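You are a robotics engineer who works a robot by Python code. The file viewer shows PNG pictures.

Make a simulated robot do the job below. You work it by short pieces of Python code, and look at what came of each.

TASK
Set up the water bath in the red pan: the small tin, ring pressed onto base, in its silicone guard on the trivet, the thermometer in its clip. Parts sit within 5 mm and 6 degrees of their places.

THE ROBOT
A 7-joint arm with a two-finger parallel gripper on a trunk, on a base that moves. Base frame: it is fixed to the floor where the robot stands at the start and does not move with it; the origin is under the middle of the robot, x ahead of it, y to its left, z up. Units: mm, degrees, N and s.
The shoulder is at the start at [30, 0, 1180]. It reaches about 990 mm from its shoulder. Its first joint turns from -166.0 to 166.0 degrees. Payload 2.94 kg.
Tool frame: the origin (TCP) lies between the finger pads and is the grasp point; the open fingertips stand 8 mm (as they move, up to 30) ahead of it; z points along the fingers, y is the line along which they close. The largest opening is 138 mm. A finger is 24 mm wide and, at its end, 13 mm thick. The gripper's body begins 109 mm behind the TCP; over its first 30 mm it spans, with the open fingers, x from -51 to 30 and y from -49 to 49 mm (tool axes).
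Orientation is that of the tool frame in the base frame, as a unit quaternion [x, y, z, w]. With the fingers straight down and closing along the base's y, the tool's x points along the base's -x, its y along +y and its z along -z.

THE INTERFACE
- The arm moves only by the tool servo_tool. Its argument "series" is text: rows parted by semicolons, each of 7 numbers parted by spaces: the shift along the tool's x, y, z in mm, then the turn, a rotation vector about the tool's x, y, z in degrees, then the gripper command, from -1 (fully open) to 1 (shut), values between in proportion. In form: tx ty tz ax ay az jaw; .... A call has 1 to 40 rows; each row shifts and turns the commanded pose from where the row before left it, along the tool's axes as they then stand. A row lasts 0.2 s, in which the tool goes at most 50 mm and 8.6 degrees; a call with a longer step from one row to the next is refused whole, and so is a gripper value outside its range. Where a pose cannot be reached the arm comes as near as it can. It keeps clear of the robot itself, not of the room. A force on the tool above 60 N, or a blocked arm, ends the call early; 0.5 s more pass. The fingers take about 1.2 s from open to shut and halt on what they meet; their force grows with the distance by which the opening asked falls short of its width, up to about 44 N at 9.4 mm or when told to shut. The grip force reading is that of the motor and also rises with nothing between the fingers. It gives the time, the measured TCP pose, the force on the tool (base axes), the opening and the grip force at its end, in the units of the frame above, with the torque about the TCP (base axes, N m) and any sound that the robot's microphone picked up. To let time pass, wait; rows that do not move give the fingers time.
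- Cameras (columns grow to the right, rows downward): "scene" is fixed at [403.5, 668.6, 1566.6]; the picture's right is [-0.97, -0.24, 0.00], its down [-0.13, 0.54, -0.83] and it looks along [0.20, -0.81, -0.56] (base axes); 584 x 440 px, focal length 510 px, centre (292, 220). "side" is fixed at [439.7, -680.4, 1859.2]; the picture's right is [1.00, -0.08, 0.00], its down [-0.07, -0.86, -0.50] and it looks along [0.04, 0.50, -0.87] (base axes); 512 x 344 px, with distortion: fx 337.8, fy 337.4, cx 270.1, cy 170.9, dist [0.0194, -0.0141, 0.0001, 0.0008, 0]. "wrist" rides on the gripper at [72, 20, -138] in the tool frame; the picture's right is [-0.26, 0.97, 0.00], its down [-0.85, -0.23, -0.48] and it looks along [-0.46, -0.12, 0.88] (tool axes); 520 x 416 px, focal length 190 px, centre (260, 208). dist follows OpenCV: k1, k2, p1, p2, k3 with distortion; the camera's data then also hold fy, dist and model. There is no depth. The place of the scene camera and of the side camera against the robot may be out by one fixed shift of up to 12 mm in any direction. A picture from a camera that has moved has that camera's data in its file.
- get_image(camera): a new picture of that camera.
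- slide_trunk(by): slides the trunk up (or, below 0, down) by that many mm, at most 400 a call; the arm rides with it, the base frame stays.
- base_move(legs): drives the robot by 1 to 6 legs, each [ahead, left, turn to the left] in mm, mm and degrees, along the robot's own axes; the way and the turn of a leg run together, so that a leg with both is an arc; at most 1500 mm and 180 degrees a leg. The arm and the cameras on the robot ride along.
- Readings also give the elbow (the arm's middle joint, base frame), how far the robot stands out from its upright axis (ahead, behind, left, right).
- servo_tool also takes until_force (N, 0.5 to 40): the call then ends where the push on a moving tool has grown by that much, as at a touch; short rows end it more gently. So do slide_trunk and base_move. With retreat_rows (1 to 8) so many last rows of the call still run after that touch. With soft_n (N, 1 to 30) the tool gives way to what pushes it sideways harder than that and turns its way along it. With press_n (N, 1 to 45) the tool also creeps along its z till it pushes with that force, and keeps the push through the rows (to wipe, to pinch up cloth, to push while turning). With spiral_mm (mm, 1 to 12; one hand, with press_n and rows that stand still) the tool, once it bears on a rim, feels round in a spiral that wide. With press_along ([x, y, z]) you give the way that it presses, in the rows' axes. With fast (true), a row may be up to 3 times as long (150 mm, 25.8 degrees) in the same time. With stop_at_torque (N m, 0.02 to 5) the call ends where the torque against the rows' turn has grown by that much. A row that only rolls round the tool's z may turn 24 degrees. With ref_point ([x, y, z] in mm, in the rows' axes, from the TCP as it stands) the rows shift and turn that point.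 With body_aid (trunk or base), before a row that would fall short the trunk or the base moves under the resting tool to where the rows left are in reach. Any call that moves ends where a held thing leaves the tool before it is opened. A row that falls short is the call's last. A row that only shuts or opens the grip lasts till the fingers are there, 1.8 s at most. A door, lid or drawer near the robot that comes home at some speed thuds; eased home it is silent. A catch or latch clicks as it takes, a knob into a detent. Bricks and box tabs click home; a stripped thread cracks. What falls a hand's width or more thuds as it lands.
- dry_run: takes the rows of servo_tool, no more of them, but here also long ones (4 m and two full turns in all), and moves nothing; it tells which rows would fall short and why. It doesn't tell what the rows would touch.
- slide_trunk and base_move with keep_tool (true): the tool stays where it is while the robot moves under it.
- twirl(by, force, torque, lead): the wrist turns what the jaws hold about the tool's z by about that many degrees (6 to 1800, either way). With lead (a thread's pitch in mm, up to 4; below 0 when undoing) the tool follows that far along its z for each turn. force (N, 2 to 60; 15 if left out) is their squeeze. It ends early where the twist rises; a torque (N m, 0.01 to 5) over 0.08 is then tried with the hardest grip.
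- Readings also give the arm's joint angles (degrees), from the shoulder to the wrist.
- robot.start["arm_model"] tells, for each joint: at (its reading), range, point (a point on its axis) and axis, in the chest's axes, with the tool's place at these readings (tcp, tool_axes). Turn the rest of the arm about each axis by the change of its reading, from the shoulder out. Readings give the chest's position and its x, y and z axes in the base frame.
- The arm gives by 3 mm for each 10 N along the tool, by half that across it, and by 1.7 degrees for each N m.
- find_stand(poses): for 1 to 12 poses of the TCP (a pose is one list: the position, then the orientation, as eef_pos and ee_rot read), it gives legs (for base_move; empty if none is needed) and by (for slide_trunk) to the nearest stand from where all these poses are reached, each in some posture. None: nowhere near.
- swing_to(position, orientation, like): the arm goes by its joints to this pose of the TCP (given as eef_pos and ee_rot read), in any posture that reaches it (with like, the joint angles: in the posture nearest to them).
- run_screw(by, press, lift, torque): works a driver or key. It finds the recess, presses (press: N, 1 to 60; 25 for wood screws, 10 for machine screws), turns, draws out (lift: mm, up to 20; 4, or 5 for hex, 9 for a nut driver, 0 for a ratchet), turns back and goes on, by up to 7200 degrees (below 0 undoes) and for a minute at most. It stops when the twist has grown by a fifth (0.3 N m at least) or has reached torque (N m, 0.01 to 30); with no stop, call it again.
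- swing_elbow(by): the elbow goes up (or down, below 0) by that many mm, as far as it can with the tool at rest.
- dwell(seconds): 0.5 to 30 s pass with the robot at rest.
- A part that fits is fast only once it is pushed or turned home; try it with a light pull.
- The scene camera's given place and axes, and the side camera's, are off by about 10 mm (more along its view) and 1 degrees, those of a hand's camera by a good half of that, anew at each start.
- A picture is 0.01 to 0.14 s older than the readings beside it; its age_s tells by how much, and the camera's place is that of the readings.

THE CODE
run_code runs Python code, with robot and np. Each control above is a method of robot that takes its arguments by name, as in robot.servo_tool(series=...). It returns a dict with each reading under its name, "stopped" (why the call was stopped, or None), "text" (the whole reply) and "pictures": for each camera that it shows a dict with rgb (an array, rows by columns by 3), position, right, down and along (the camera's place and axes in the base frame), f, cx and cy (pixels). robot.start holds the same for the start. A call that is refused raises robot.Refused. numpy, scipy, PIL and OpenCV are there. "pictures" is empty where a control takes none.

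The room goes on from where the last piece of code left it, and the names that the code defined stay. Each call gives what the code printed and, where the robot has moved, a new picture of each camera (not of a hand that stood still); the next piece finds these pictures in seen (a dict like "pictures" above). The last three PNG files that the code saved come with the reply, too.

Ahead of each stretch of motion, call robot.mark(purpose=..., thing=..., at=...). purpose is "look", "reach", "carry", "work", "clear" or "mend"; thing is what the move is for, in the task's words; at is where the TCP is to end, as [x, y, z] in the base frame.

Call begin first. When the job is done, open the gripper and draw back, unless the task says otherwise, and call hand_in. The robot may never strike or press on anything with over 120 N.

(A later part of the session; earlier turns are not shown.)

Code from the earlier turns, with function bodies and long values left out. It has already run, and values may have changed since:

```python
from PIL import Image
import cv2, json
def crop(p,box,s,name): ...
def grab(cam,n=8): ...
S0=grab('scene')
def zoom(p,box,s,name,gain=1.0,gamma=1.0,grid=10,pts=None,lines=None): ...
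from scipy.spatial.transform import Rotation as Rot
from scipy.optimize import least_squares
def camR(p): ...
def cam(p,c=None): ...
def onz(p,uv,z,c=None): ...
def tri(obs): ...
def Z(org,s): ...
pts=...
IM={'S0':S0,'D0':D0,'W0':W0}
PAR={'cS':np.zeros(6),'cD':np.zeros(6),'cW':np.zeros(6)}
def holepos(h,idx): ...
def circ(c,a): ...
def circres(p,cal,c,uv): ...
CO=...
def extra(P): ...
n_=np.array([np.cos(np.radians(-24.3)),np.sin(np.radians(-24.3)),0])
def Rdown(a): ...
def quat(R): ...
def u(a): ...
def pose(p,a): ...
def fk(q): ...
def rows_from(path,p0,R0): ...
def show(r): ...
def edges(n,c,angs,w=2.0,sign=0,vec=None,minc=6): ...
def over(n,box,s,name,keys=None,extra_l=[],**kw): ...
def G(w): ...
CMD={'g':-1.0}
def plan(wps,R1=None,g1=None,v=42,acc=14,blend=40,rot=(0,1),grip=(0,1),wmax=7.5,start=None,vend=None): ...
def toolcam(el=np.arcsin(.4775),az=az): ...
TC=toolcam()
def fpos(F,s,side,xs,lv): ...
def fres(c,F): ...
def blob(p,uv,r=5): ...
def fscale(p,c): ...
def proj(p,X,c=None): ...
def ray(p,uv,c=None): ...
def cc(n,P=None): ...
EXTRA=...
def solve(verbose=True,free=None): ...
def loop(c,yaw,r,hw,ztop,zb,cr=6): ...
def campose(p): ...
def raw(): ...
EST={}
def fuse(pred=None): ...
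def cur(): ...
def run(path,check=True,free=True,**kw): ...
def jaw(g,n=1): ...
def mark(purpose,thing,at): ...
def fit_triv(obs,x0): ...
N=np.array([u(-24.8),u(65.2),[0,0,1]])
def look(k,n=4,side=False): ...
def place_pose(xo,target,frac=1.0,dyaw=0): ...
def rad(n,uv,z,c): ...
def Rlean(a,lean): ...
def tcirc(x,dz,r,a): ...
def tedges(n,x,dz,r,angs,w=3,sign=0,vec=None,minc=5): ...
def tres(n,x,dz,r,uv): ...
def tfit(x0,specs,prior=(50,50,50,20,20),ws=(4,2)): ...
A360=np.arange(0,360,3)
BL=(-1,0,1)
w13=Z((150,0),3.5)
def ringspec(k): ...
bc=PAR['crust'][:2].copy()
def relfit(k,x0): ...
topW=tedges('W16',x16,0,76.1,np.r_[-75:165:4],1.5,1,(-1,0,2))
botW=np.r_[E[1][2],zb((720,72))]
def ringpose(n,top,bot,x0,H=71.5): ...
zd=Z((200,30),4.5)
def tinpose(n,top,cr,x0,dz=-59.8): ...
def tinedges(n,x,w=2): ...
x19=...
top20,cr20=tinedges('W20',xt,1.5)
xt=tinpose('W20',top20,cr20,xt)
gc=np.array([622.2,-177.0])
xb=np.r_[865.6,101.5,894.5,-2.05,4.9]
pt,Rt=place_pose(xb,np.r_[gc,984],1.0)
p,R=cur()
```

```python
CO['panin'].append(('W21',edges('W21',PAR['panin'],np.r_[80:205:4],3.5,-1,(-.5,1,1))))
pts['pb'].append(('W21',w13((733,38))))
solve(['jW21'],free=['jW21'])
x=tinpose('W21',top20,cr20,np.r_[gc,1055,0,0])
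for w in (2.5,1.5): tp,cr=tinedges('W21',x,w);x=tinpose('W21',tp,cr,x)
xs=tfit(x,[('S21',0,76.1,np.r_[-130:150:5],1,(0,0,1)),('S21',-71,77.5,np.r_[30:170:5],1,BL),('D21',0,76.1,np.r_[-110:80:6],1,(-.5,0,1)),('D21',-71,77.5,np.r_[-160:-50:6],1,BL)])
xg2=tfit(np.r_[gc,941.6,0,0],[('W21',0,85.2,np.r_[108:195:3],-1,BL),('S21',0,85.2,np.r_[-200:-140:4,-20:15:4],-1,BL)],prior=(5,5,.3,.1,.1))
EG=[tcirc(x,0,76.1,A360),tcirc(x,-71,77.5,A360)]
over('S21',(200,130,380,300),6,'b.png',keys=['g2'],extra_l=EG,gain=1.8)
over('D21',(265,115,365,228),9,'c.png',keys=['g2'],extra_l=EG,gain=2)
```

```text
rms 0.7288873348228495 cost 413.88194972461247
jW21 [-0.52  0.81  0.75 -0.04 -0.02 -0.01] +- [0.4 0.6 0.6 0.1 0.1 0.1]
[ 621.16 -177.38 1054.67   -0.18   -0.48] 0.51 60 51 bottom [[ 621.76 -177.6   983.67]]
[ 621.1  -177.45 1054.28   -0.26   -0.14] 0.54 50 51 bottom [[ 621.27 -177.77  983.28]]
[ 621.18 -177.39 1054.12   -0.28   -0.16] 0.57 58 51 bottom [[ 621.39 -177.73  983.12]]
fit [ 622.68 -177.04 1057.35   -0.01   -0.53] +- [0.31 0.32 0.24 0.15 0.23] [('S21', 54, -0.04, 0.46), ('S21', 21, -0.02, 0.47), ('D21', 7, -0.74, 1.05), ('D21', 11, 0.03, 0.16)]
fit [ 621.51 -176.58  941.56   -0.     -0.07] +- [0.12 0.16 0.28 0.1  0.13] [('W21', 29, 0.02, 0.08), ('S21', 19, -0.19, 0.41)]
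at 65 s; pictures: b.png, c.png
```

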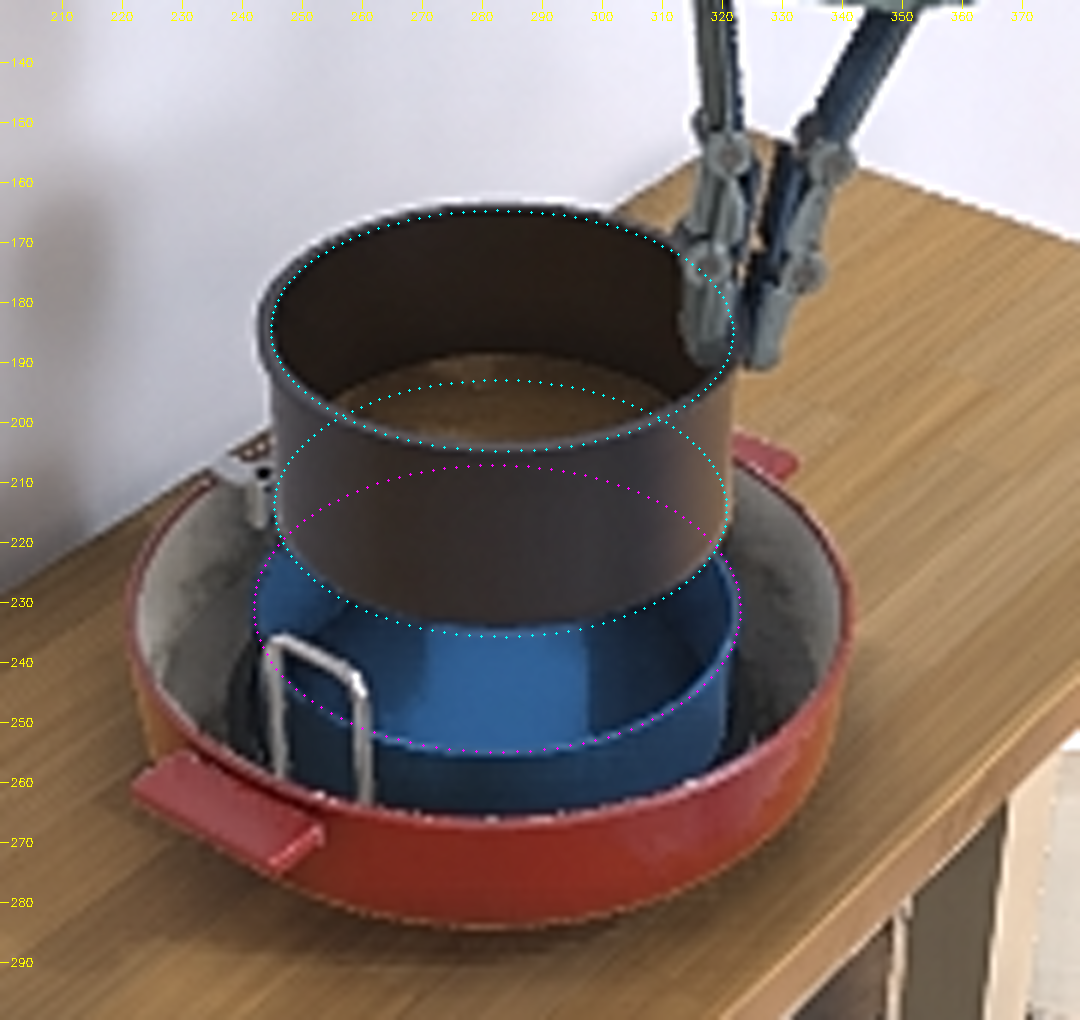

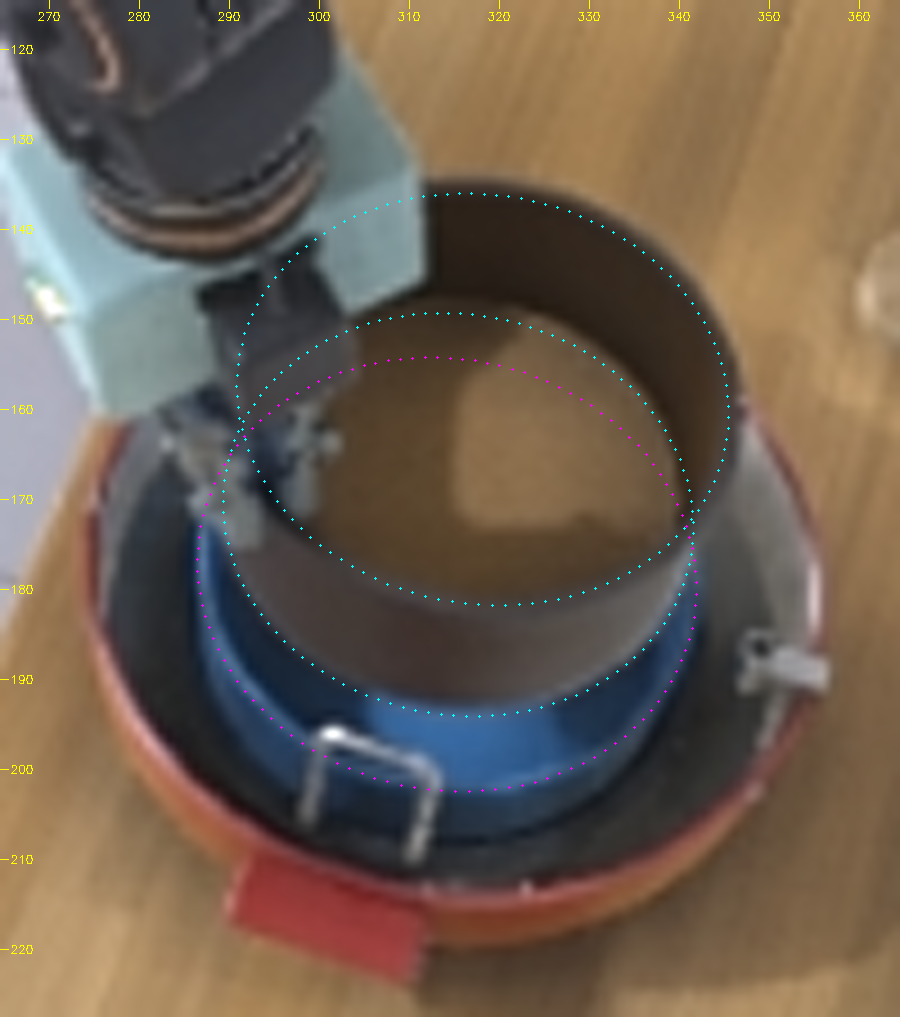

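```python
EST['R']=CMD['R'].copy()
p,R=cur();pt=p+[-.2,.6,-90]
path=plan([pt+[0,0,12]],R,v=12,acc=6)+[(pt+[0,0,12-2*k],R,1) for k in range(1,10)]
r=run(path,until_force=5,free=False); print(pt)
look(22,8,side=True);PAR['jW22']=np.zeros(6)
over('W22',(150,0,520,340),3.5,'a.png',keys=['panin','g2'],gain=2.2,grid=20)
over('S22',(210,160,360,295),8,'b.png',keys=[],gain=2)
```

```text
{'stopped': "stopped in row 17: the force on the tool changed by as much as was asked; the commanded pose now lies on the row's line, as far along as the tool got", 't': 70.2, 'eef_pos': [546.7, -204.1, 975.4], 'ee_rot': [0.571, 0.817, 0.068, 0.04], 'ft_force': [-0.1, -0.2, -2.6], 'ft_torque': [-0.15, 0.13, 0.04], 'finger_gap': 5.5, 'finger_force': 43.0, 'joint angles': [13.9, 20.3, -28.7, 126.8, 31.7, 35.6, 2.9]}
  >> joints allow a turn about the tool's z of: [200.0, -260.0]
  >> stopped in row 17: the force on the tool changed by as much as was asked; the commanded pose now lies on the row's line, as far along as the tool got
  eef [ 546.7 -204.1  975.4] cam [ 545.6 -205.4  975.7] aim None z-axis [ 0.1429  0.0661 -0.9875] yaw 20.05
[ 544.90622664 -204.30988113  975.88451981]
at 70 s; pictures: scene, wrist, side, a.png, b.png
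```

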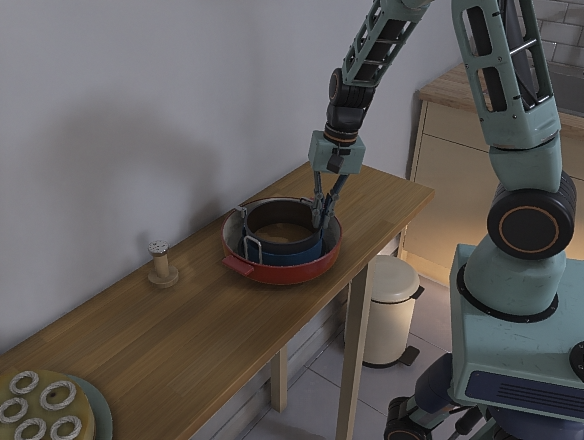

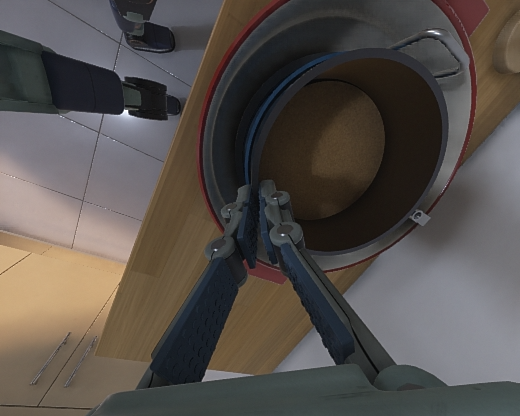

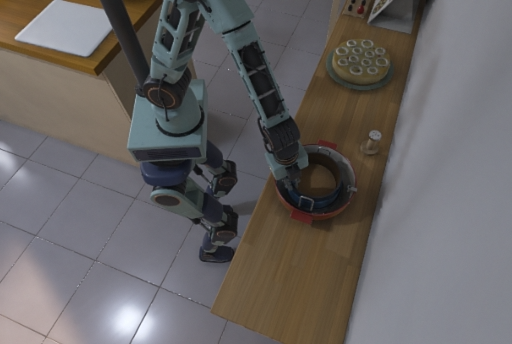

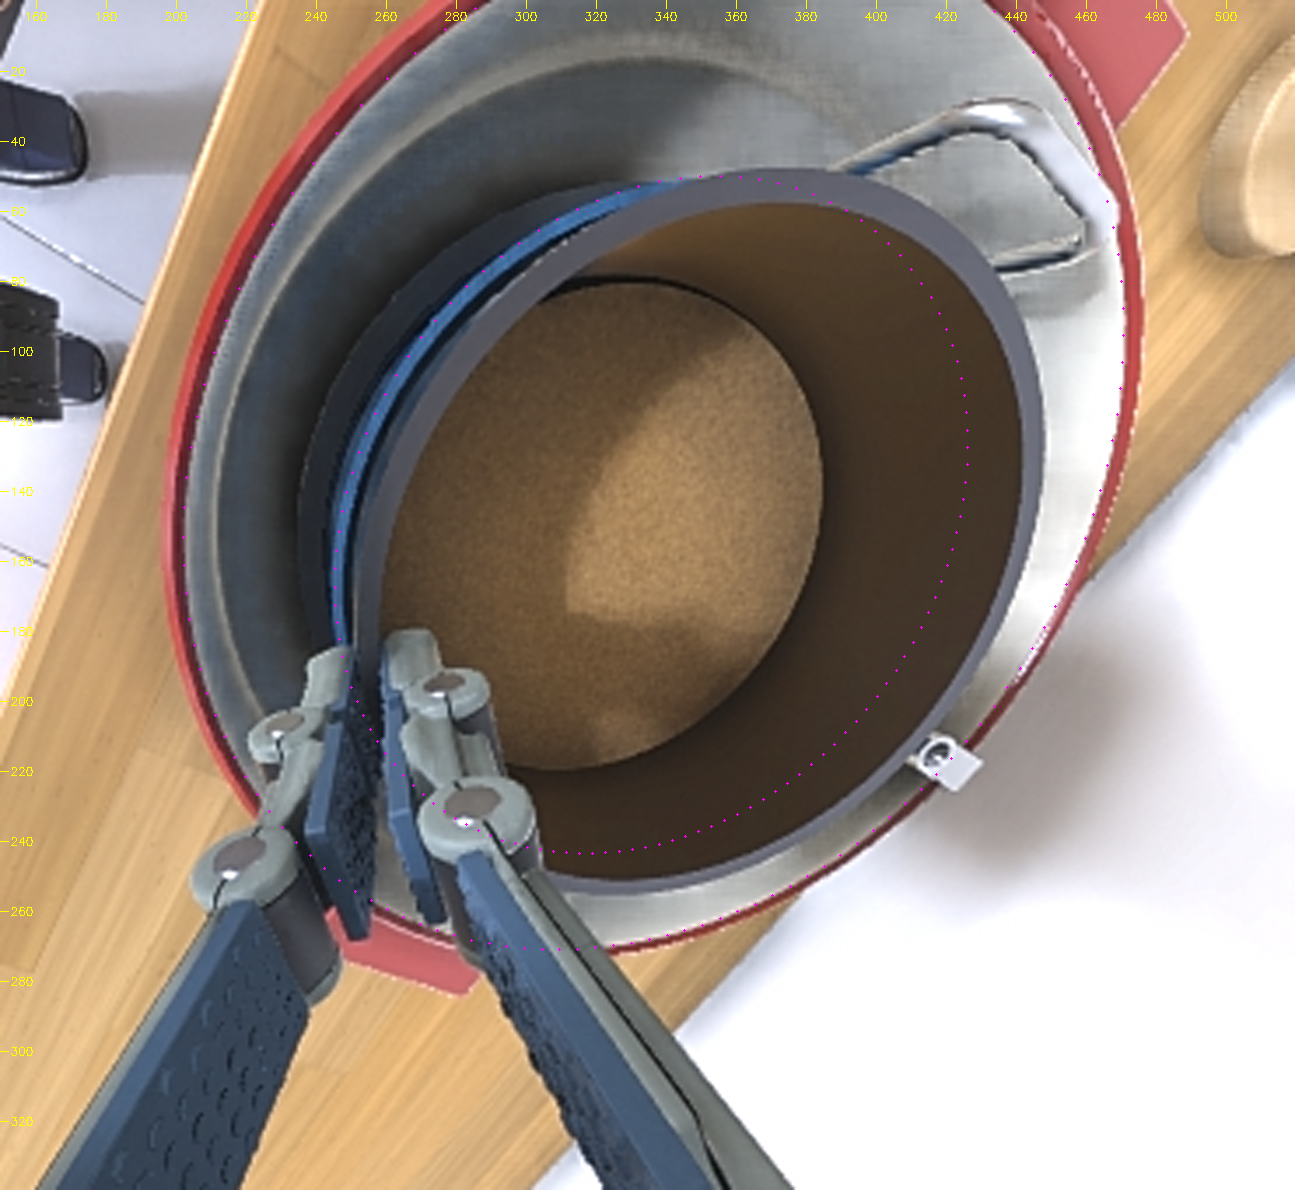

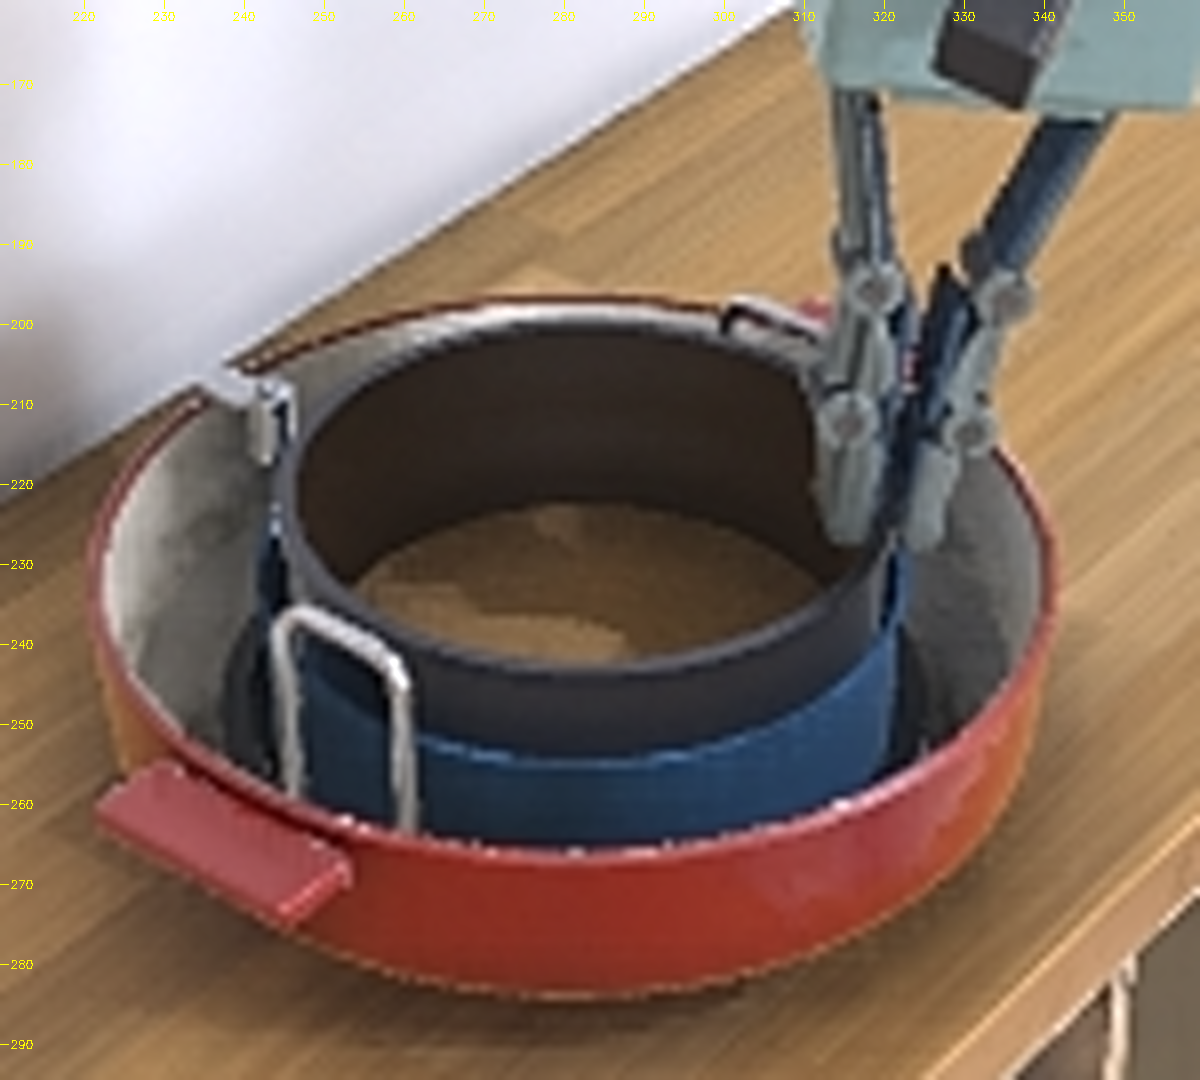

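```python
CO['panin'].append(('W22',edges('W22',PAR['panin'],np.r_[-85:-35:4,-15:45:4,65:80:4,125:200:4],3.5,-1,(-.5,1,1))))
pts['clip'].append(('W22',w13((936,751))))
pts['pa'].append(('W22',w13((1190,34))))
for n in ('W19','W20'): CO['panin'].append((n,edges(n,PAR['panin'],np.r_[60:200:5],2.5,-1,(-.5,1,1))))
solve(['jW22','jW19','jW20','clip'],free=['jW22','jW19','jW20','clip'])
def tile(names,X,half,s,name,lines=[],gain=1.5,cols=3):
    ims=[];org={}
    for n in names:
        c=proj(IM[n],X,cc(n))[0].round().astype(int); hh=half if n[0]=='W' else half//2; ss=s if n[0]=='W' else 2*s
        H,W=IM[n]['rgb'].shape[:2]; x0=int(np.clip(c[0]-hh,0,W-2*hh));y0=int(np.clip(c[1]-hh,0,H-2*hh))
        over(n,(x0,y0,x0+2*hh,y0+2*hh),ss,'/tmp/t.bmp',keys=[],extra_l=lines,gain=gain,grid=0)
        i=len(ims);org[n]=(lambda x0,y0,ss,ox,oy:lambda *q:Z((x0,y0),ss)(*(np.array(q)-[ox,oy])))(x0,y0,ss,i%cols*2*half*s,i//cols*2*half*s)
        a=np.array(Image.open('/tmp/t.bmp'));cv2.putText(a,n,(5,18),0,.6,(0,255,0),1);ims.append(a)
    while len(ims)%cols: ims.append(ims[0]*0)
    Image.fromarray(np.vstack([np.hstack(ims[i:i+cols]) for i in range(0,len(ims),cols)])).save(name);return org
O=tile(['W5','W19','W20','W21','S0','D0'],PAR['dial']-[0,0,8],32,7,'a.png',gain=1.35)
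O2=tile(['W8','W9','W13','W22','S21','D14'],PAR['clip'],16,14,'b.png',gain=1.35)
```

```text
rms 0.7374829248524827 cost 440.7491144000978
clip [ 721.13 -222.21  949.84] +- [1.1 0.5 0.9]
jW19 [-1.66  1.81 -0.51  0.04  0.07  0.07] +- [0.9 0.5 0.8 0.1 0.1 0.1]
jW20 [ 0.39  0.63 -0.14 -0.05 -0.01 -0.03] +- [0.8 0.6 0.7 0.1 0.1 0.1]
jW22 [-0.22 -0.2   0.06  0.   -0.01 -0.01] +- [0.3 0.4 0.2 0.1 0.1 0.1]
at 70 s; pictures: a.png, b.png
```

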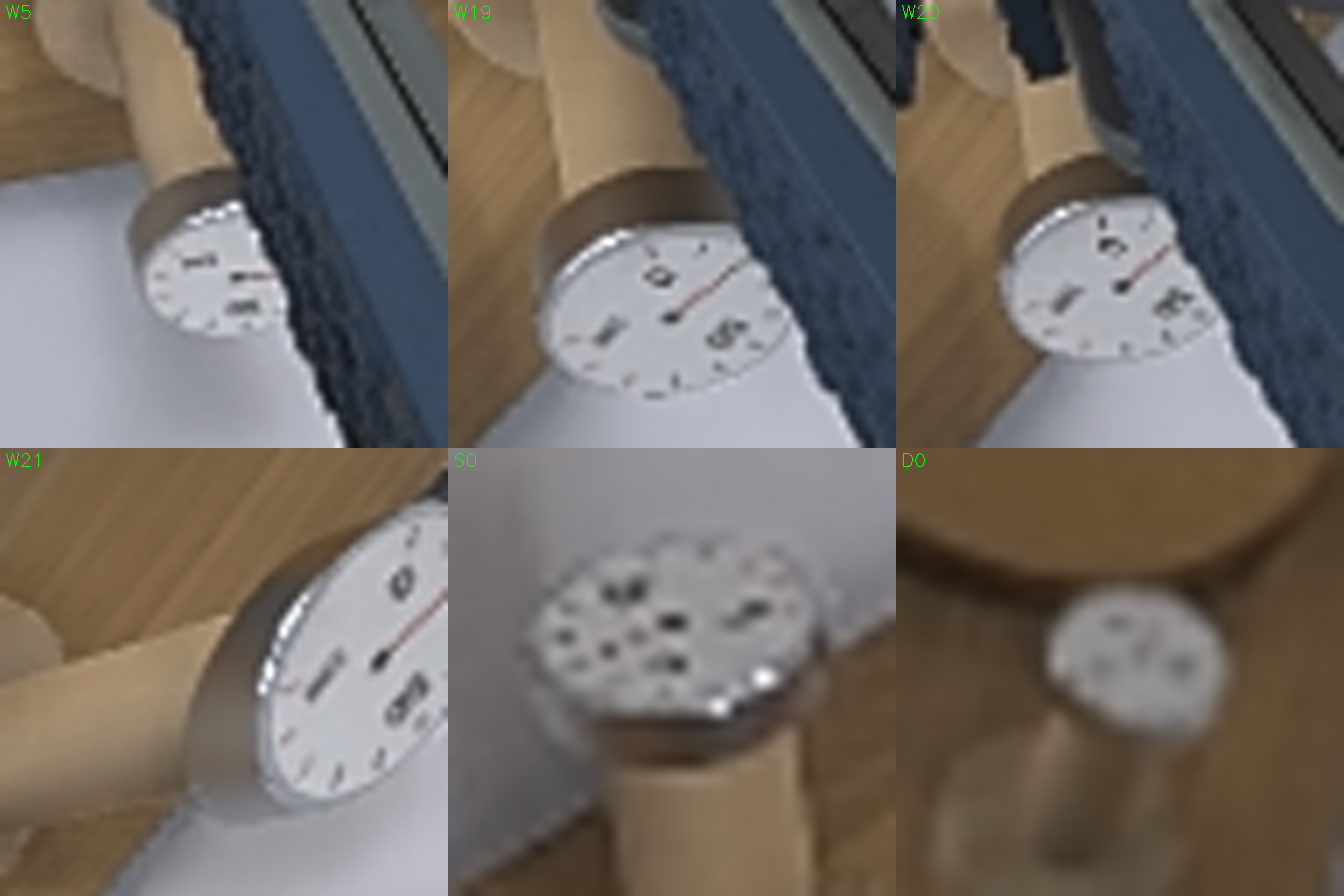

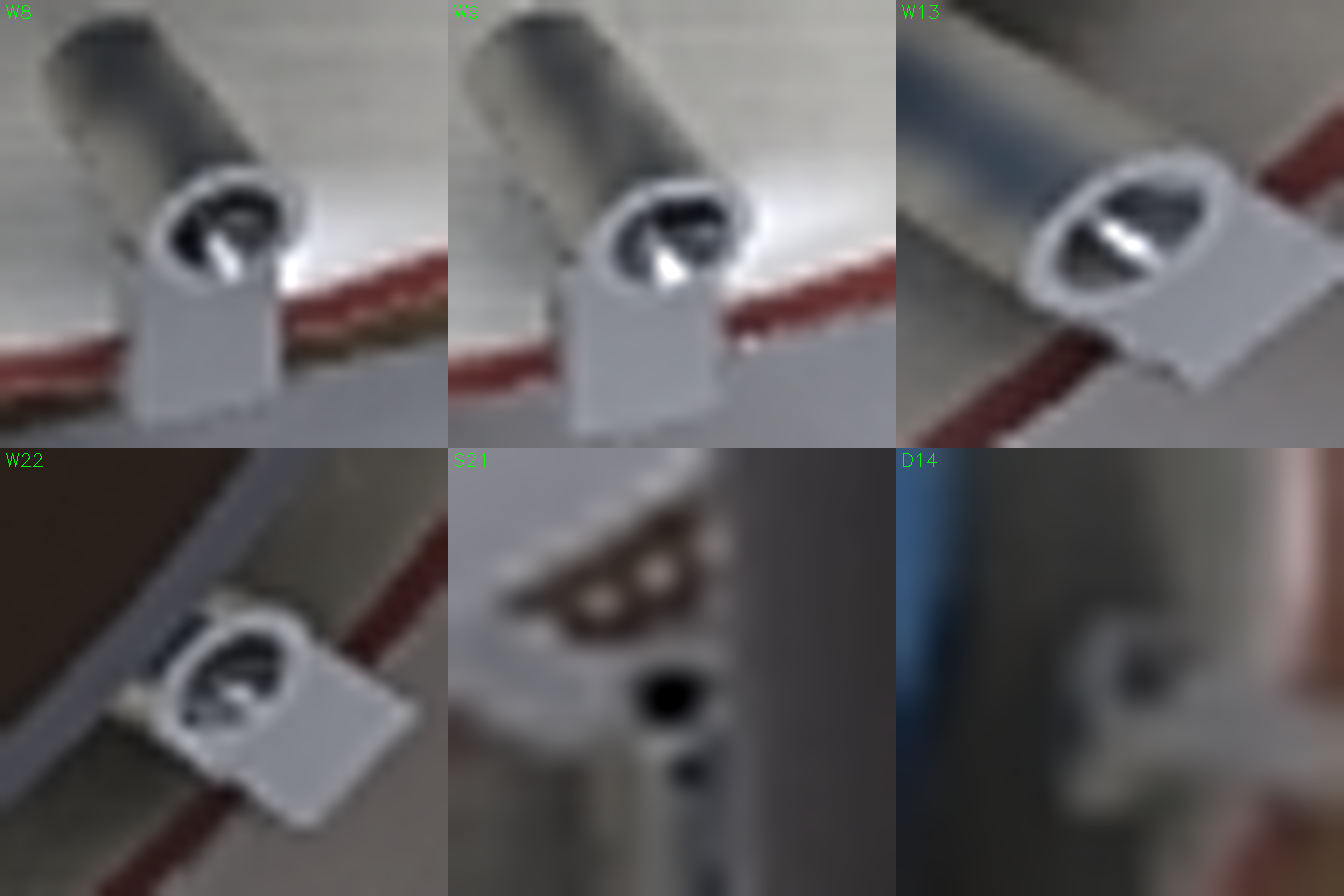

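```python
pts['dial']=[(n,O[n](q)) for n,q in (('W5',(238,277)),('W19',(672,318)),('W20',(1123,287)),('W21',(381,660)),('S0',(673,622)),('D0',(1140,656)))]
pts['clip']=[(n,O2[n](q)) for n,q in (('W8',(226,233)),('W9',(670,243)),('W13',(1130,235)),('W22',(234,678)),('S21',(668,694)),('D14',(1138,673)))]
CO['dialb']=[('W19',O['W19']((535,262),(560,208),(620,177),(700,168))),('W20',O['W20']((1003,235),(1030,180),(1090,156))),('W21',O['W21']((186,755),(205,665),(260,580),(330,535))),('W5',O['W5']((129,240),(155,192),(230,168))),('S0',O['S0']((610,762),(680,768),(760,745),(815,690)))]
CO['dialt']=[('W19',O['W19']((540,340),(570,378),(650,399),(740,372),(790,332))),('W20',O['W20']((1003,300),(1030,342),(1110,364),(1190,345)))]
PAR['dialb']=np.r_[PAR['dial'][:2],948,21];PAR['dialt']=np.r_[PAR['dial'],21]
EXTRA.append(lambda P:np.r_[(P['dialb'][:2]-P['dial'][:2])*3,(P['dialt'][:2]-P['dial'][:2])*3,(P['dialt'][2]-P['dial'][2]+.5)*2,(P['dialt'][3]-P['dialb'][3])*3])
solve(['dial','dialb','dialt','clip'],free=['dial','dialb','dialt','clip','jW19','jW20','jW21','jW13'])
print('dial n',PAR['dial']@n_,'clip r',np.linalg.norm(PAR['clip'][:2]-PAR['panin'][:2]))
print('bore',rad('W13',O2['W13']((1058,280),(1203,192),(1110,205),(1150,265)),PAR['clip'][2],PAR['clip']))
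print('wall',onz(IM['W21'],w13((1160,235),(1040,380),(615,905),(400,1175)),878.5,cc('W21'))@n_, onz(IM['W22'],w13((1290,360),(1100,570),(800,900)),878.5,cc('W22'))@n_)
x22=tinpose('W22',tp,cr,np.r_[gc,965,0,0]);x22=tinpose('W22',*tinedges('W22',x22,1.5),x22)
```

```text
rms 0.7461219410729514 cost 457.54827366885775
dial [837.3 -42.7 962. ] +- [0.6 0.4 0.5]
clip [ 721.21 -222.33  950.17] +- [1.1 0.5 1. ]
dialb [837.4 -42.6 951.2  19.5] +- [0.6 0.4 0.5 0.4]
dialt [837.1 -42.7 961.7  19.7] +- [0.6 0.5 0.6 0.4]
dial n 780.662383938351 clip r 106.708491015213
bore [4.4 4.4 3.1 3.9]
wall [852.21115813 849.7918148  843.5638997  841.24266269] [846.82035088 846.67164887 845.61945116]
[ 621.57 -177.36  964.32   -0.47   -0.36] 0.57 58 51 bottom [[ 622.01 -177.95  893.32]]
[ 621.62 -177.31  964.45   -0.5    -0.58] 0.57 60 51 bottom [[ 622.34 -177.93  893.46]]
at 70 s; pictures: none, as the robot has not moved
```

```python
AT=65.2
RT=Rot.from_rotvec(-np.radians(7)*u(AT)).as_matrix()@Rdown(AT);print(N@RT[:,2])
dl=PAR['dial'].copy()
tp_=np.r_[dl[:2],949]-28.7*RT[:,2]
p,R=cur()
mark('clear','small tin',p+[0,0,60])
jaw(G(22))
p,R=cur()
path=plan([p+[0,0,72],tp_+[0,0,72],tp_+[0,0,36]],RT,G(66),v=32,acc=7,blend=[32,30],rot=(.13,.92),grip=(.25,.8))
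mark('reach','thermometer',tp_)
run(path)
look(23,6,side=True);PAR['jW23']=np.zeros(6)
over('W23',(0,60,400,340),3.5,'a.png',keys=['panin','dialt','dialb'],gain=1.6,grid=20)
over('S23',(100,130,360,300),5,'b.png',keys=['dialt','g2'],gain=1.7)
```

```text
[ 0.12186934  0.         -0.99254615]
{'stopped': None, 't': 70.8, 'eef_pos': [546.8, -204.4, 975.5], 'ee_rot': [0.571, 0.817, 0.067, 0.041], 'ft_force': [-0.2, -0.3, 0.0], 'ft_torque': [0.0, -0.01, 0.01], 'finger_gap': 22.0, 'finger_force': 0.1, 'joint angles': [13.8, 20.4, -28.7, 126.8, 31.7, 35.5, 3.0]}
  >> mean force: [-0.46, 0.24, -0.69]
  >> joints allow a turn about the tool's z of: [200.0, -260.0]
  eef [ 546.8 -204.4  975.5] cam [ 545.7 -205.6  975.7] aim [ 546.1 -204.7  975.5] z-axis [ 0.143   0.0642 -0.9876] yaw 20.06
{'stopped': None, 't': 74.7, 'eef_pos': [831.0, -39.7, 1015.1], 'ee_rot': [0.215, 0.975, -0.012, 0.059], 'ft_force': [0.6, -0.3, 0.9], 'ft_torque': [0.0, 0.04, -0.02], 'finger_gap': 66.3, 'finger_force': 0.0, 'joint angles': [-6.8, 42.7, -17.3, 77.7, 11.7, 54.9, 13.1]}
  >> joints allow a turn about the tool's z of: [180.0, -220.0]
  eef [ 831.   -39.7 1015.1] cam [ 833.1  -39.8 1014.3] aim [ 834.1  -41.2 1013.5] z-axis [ 0.1084 -0.0469 -0.993 ] yaw 65.09
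at 75 s; pictures: scene, wrist, side, a.png, b.png
```

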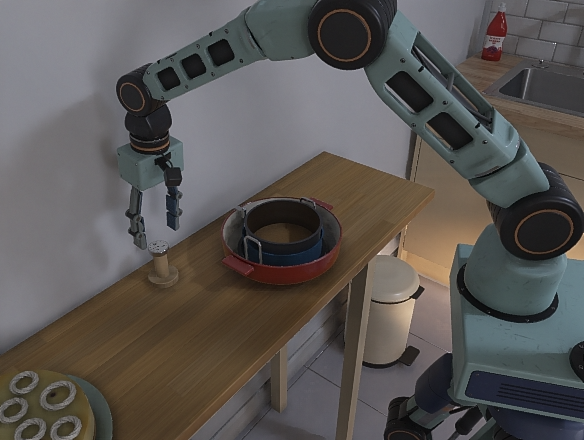

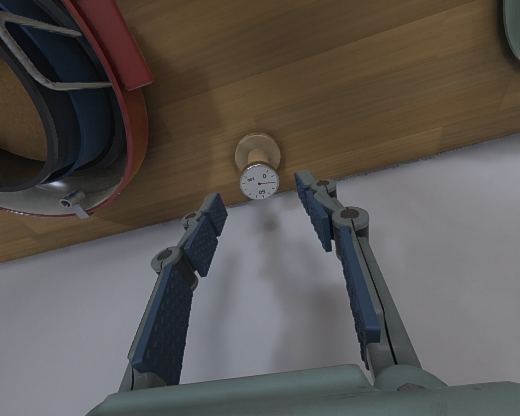

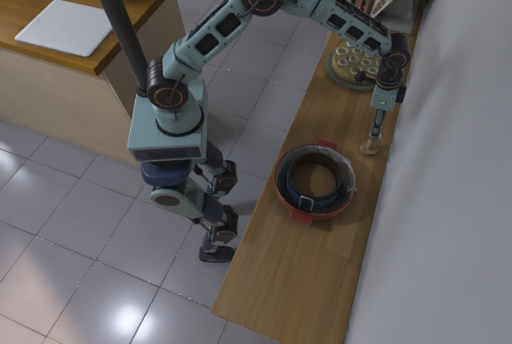

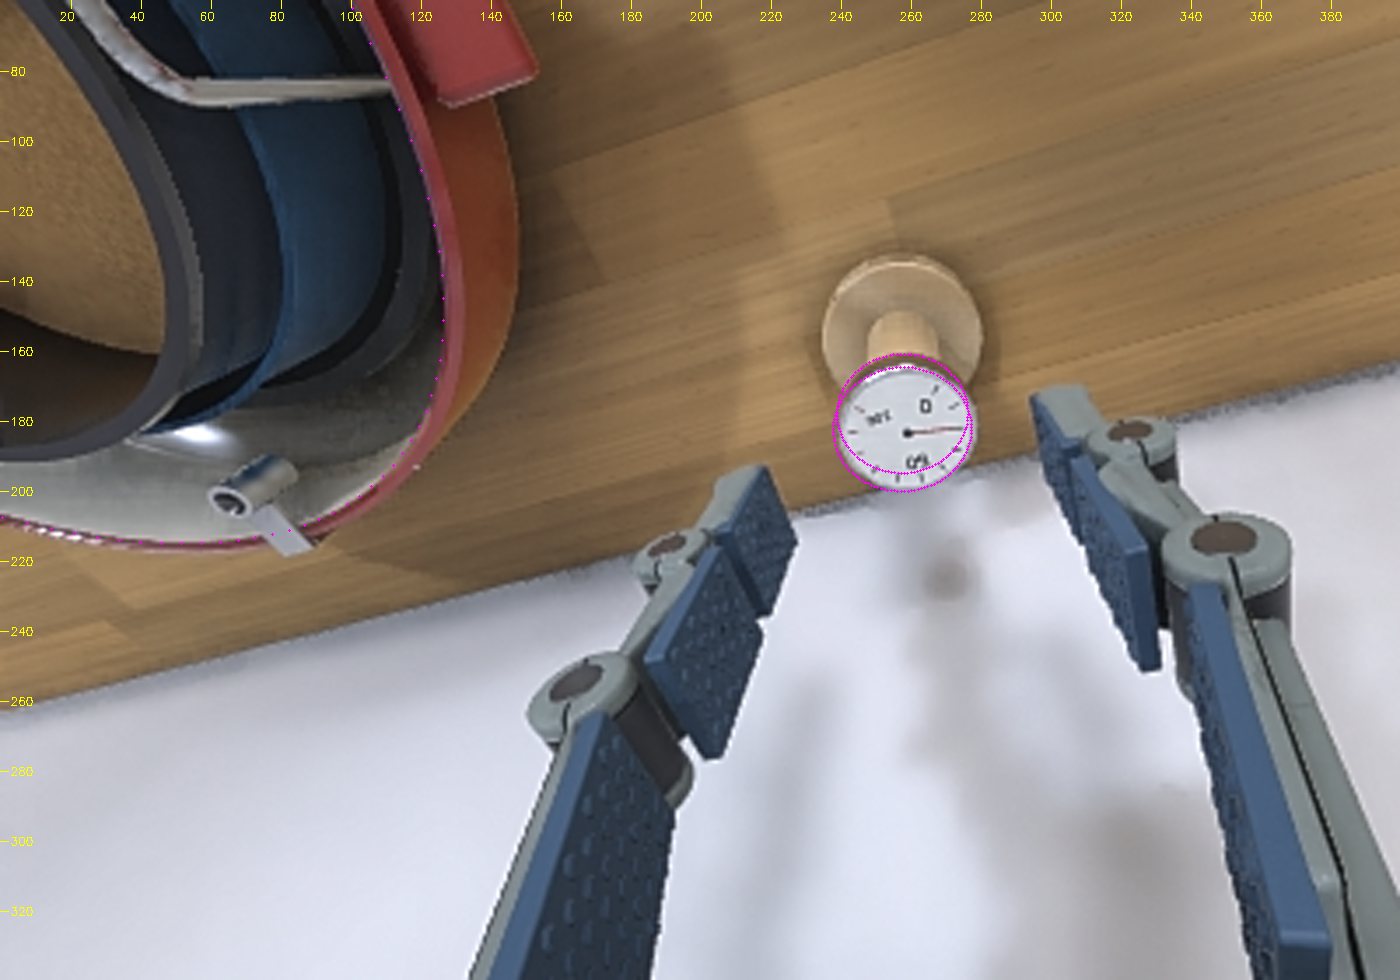

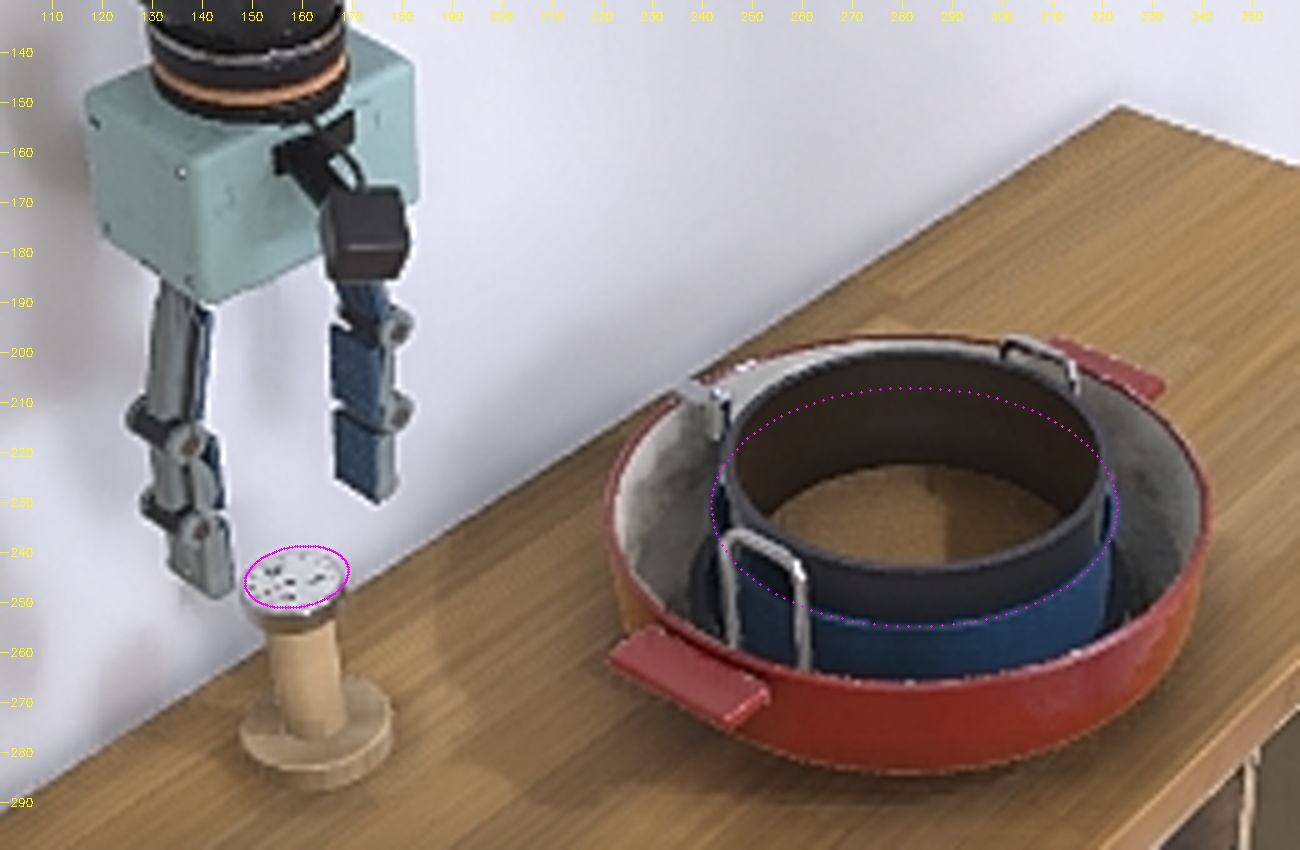

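```python
w23=Z((0,60),3.5);s23=Z((100,130),5)
pts['dial'].append(('W23',w23((907.5,432.5))));pts['clip'].append(('W23',w23((229,502))));pts['pa'].append(('W23',w23((541,74))))
CO['panin'].append(('W23',edges('W23',PAR['panin'],np.r_[-70:-35:4,-15:35:4],3,-1,(-.7,1,1))))
solve(['dial','dialb','dialt','clip','jW23'],free=['dial','dialb','dialt','clip','jW19','jW20','jW21','jW23'])
p,R=cur()
print('finger in scene',proj(IM['S23'],[p+R@[11.5,-33.6,26],p+R@[-11.5,-33.6,26]],cc('S23'))-s23((377,504),(335,480)),'dial',proj(S0,PAR['dial'],cc('S0'))-pts['dial'][4][1])
dl=PAR['dial'].copy()
tp_=np.r_[dl[:2],PAR['dialb'][2]-2.5]-28.7*RT[:,2];print(tp_)
mark('reach','thermometer',tp_)
r=run(plan([tp_],RT,G(56),v=8,acc=5,grip=(.5,1)),until_force=3)
look(24,6)
zoom(IM['W24'],(190,130,340,270),8,'a.png',gain=1.6)
zoom(IM['S24'],(120,205,200,295),12,'b.png',gain=1.7)
```

```text
rms 0.7447493551663901 cost 462.4423723539825
dial [837.4 -42.6 962. ] +- [0.5 0.4 0.5]
clip [ 720.51 -222.18  950.7 ] +- [0.5 0.4 0.5]
dialb [837.5 -42.6 951.2  19.5] +- [0.6 0.4 0.5 0.4]
dialt [837.2 -42.7 961.7  19.7] +- [0.5 0.5 0.6 0.4]
jW23 [-1.04  0.44 -0.51  0.    0.   -0.04] +- [0.5 0.4 0.6 0.1 0.1 0.1]
finger in scene [[-0.01325862 -1.35459263]
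 [ 0.35226839 -1.95536934]] dial [[ 1.13258447 -1.26041802]]
[834.19738969 -41.17882765 977.19827795]
{'stopped': None, 't': 76.9, 'eef_pos': [832.8, -43.6, 977.2], 'ee_rot': [0.214, 0.975, -0.016, 0.059], 'ft_force': [-0.8, 0.3, 0.4], 'ft_torque': [0.01, 0.0, -0.02], 'finger_gap': 55.1, 'finger_force': 0.1, 'joint angles': [-6.5, 45.7, -16.8, 79.0, 12.1, 50.6, 12.8]}
  >> joints allow a turn about the tool's z of: [180.0, -220.0]
  eef [832.8 -43.6 977.2] cam [833.6 -41.9 976.7] aim [834.2 -41.2 977.2] z-axis [ 0.1075 -0.0555 -0.9927] yaw 65.18
at 77 s; pictures: scene, wrist, side, a.png, b.png
```

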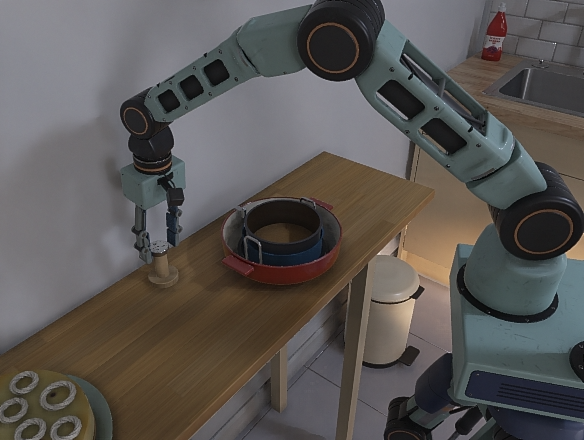

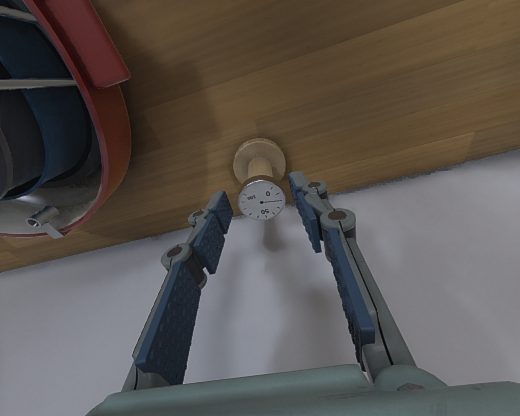

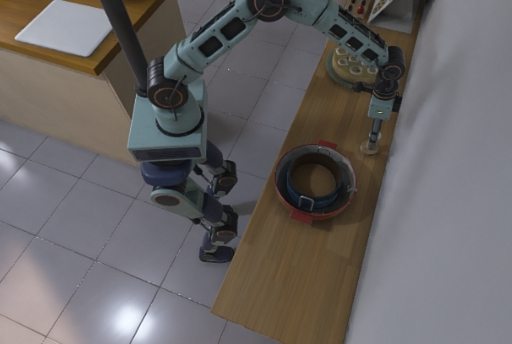

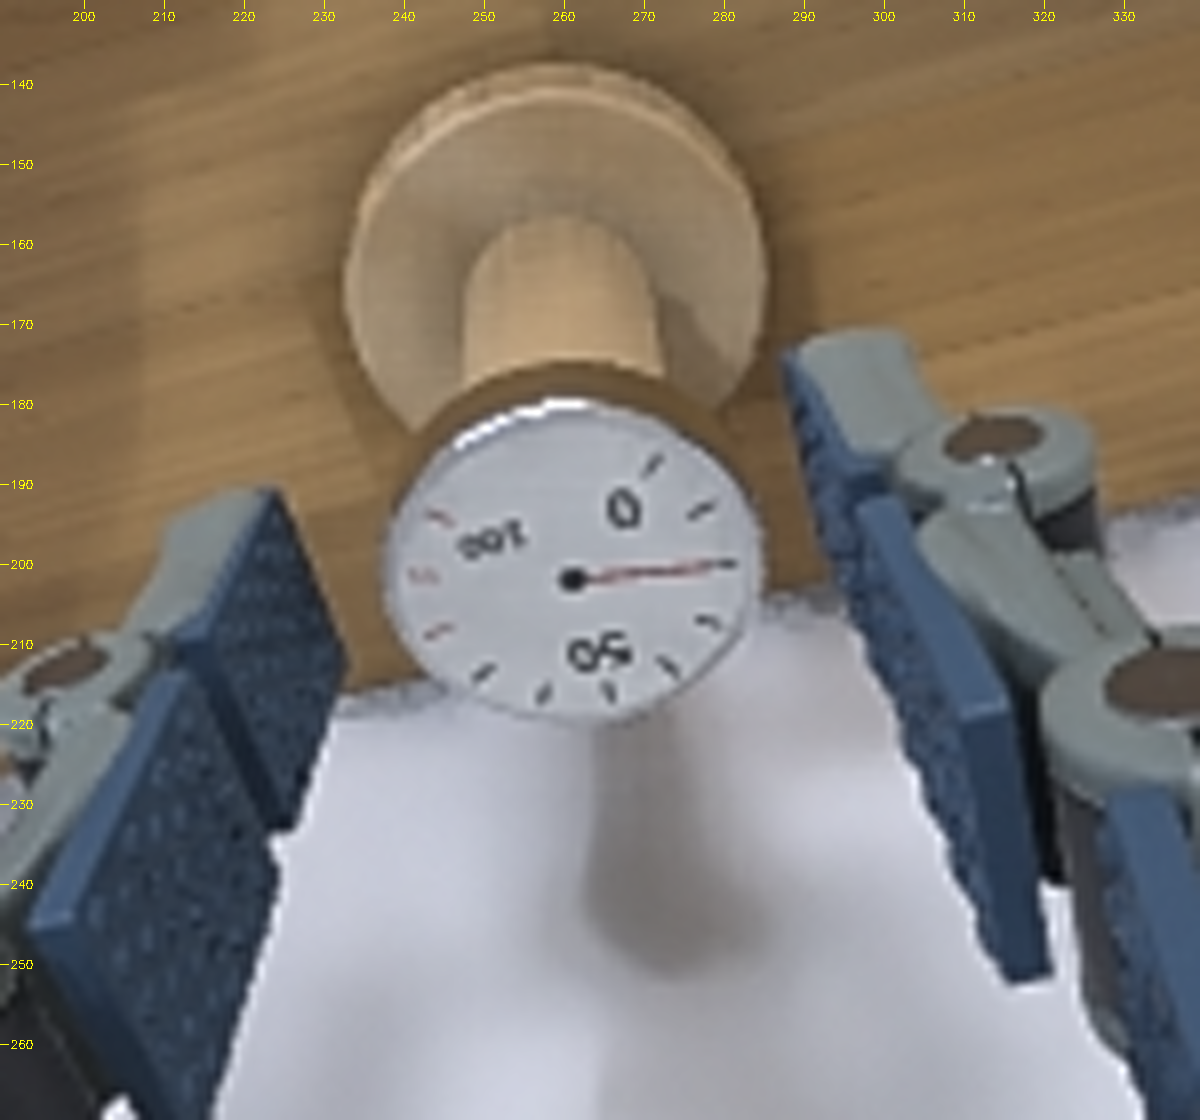

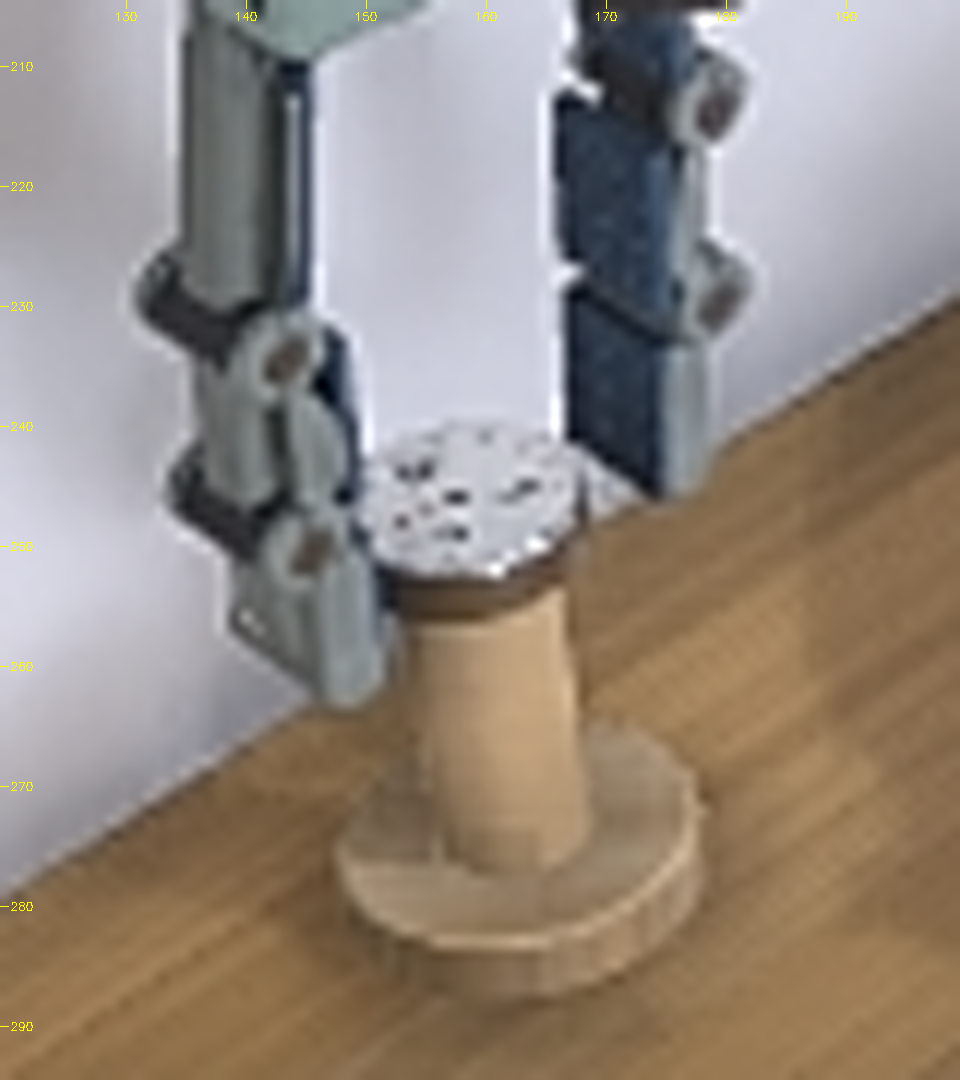

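```python
w24=Z((190,130),8);PAR['jW24']=np.zeros(6)
def toolpt(uv,z): return onz(TC,uv,z,np.r_[PAR['cW'],PAR['f'][2]])
print(toolpt(w24((572,579)),15.2))
p,R=cur();q=toolpt(w24((572,579)),15.2)[0]
p1=p+R[:,1]*q[1]*.8
r=run([(p1,R,G(50)),(p1,R,G(44)),(p1,R,G(33))],check=False)
look(25,6);PAR['jW25']=np.zeros(6)
zoom(IM['W25'],(190,130,340,270),8,'a.png',gain=1.6)
zoom(IM['S25'],(120,205,200,295),12,'b.png',gain=1.7)
```

```text
[[-1.38819277  1.70662566 15.2       ]]
{'stopped': None, 't': 78.1, 'eef_pos': [835.6, -40.3, 977.4], 'ee_rot': [0.216, 0.974, -0.014, 0.063], 'ft_force': [0.6, 1.4, -0.3], 'ft_torque': [0.02, -0.01, -0.01], 'finger_gap': 39.5, 'finger_force': 21.3, 'joint angles': [-6.6, 45.7, -16.7, 79.1, 12.2, 50.0, 12.9]}
  >> mean force: [0.12, -0.09, 0.19]
  >> joints allow a turn about the tool's z of: [180.0, -220.0]
  eef [835.6 -40.3 977.4] cam [835.4 -39.8 976.3] aim [834.1 -41.  977. ] z-axis [ 0.1154 -0.0537 -0.9919] yaw 65.01
at 78 s; pictures: scene, wrist, side, a.png, b.png
```

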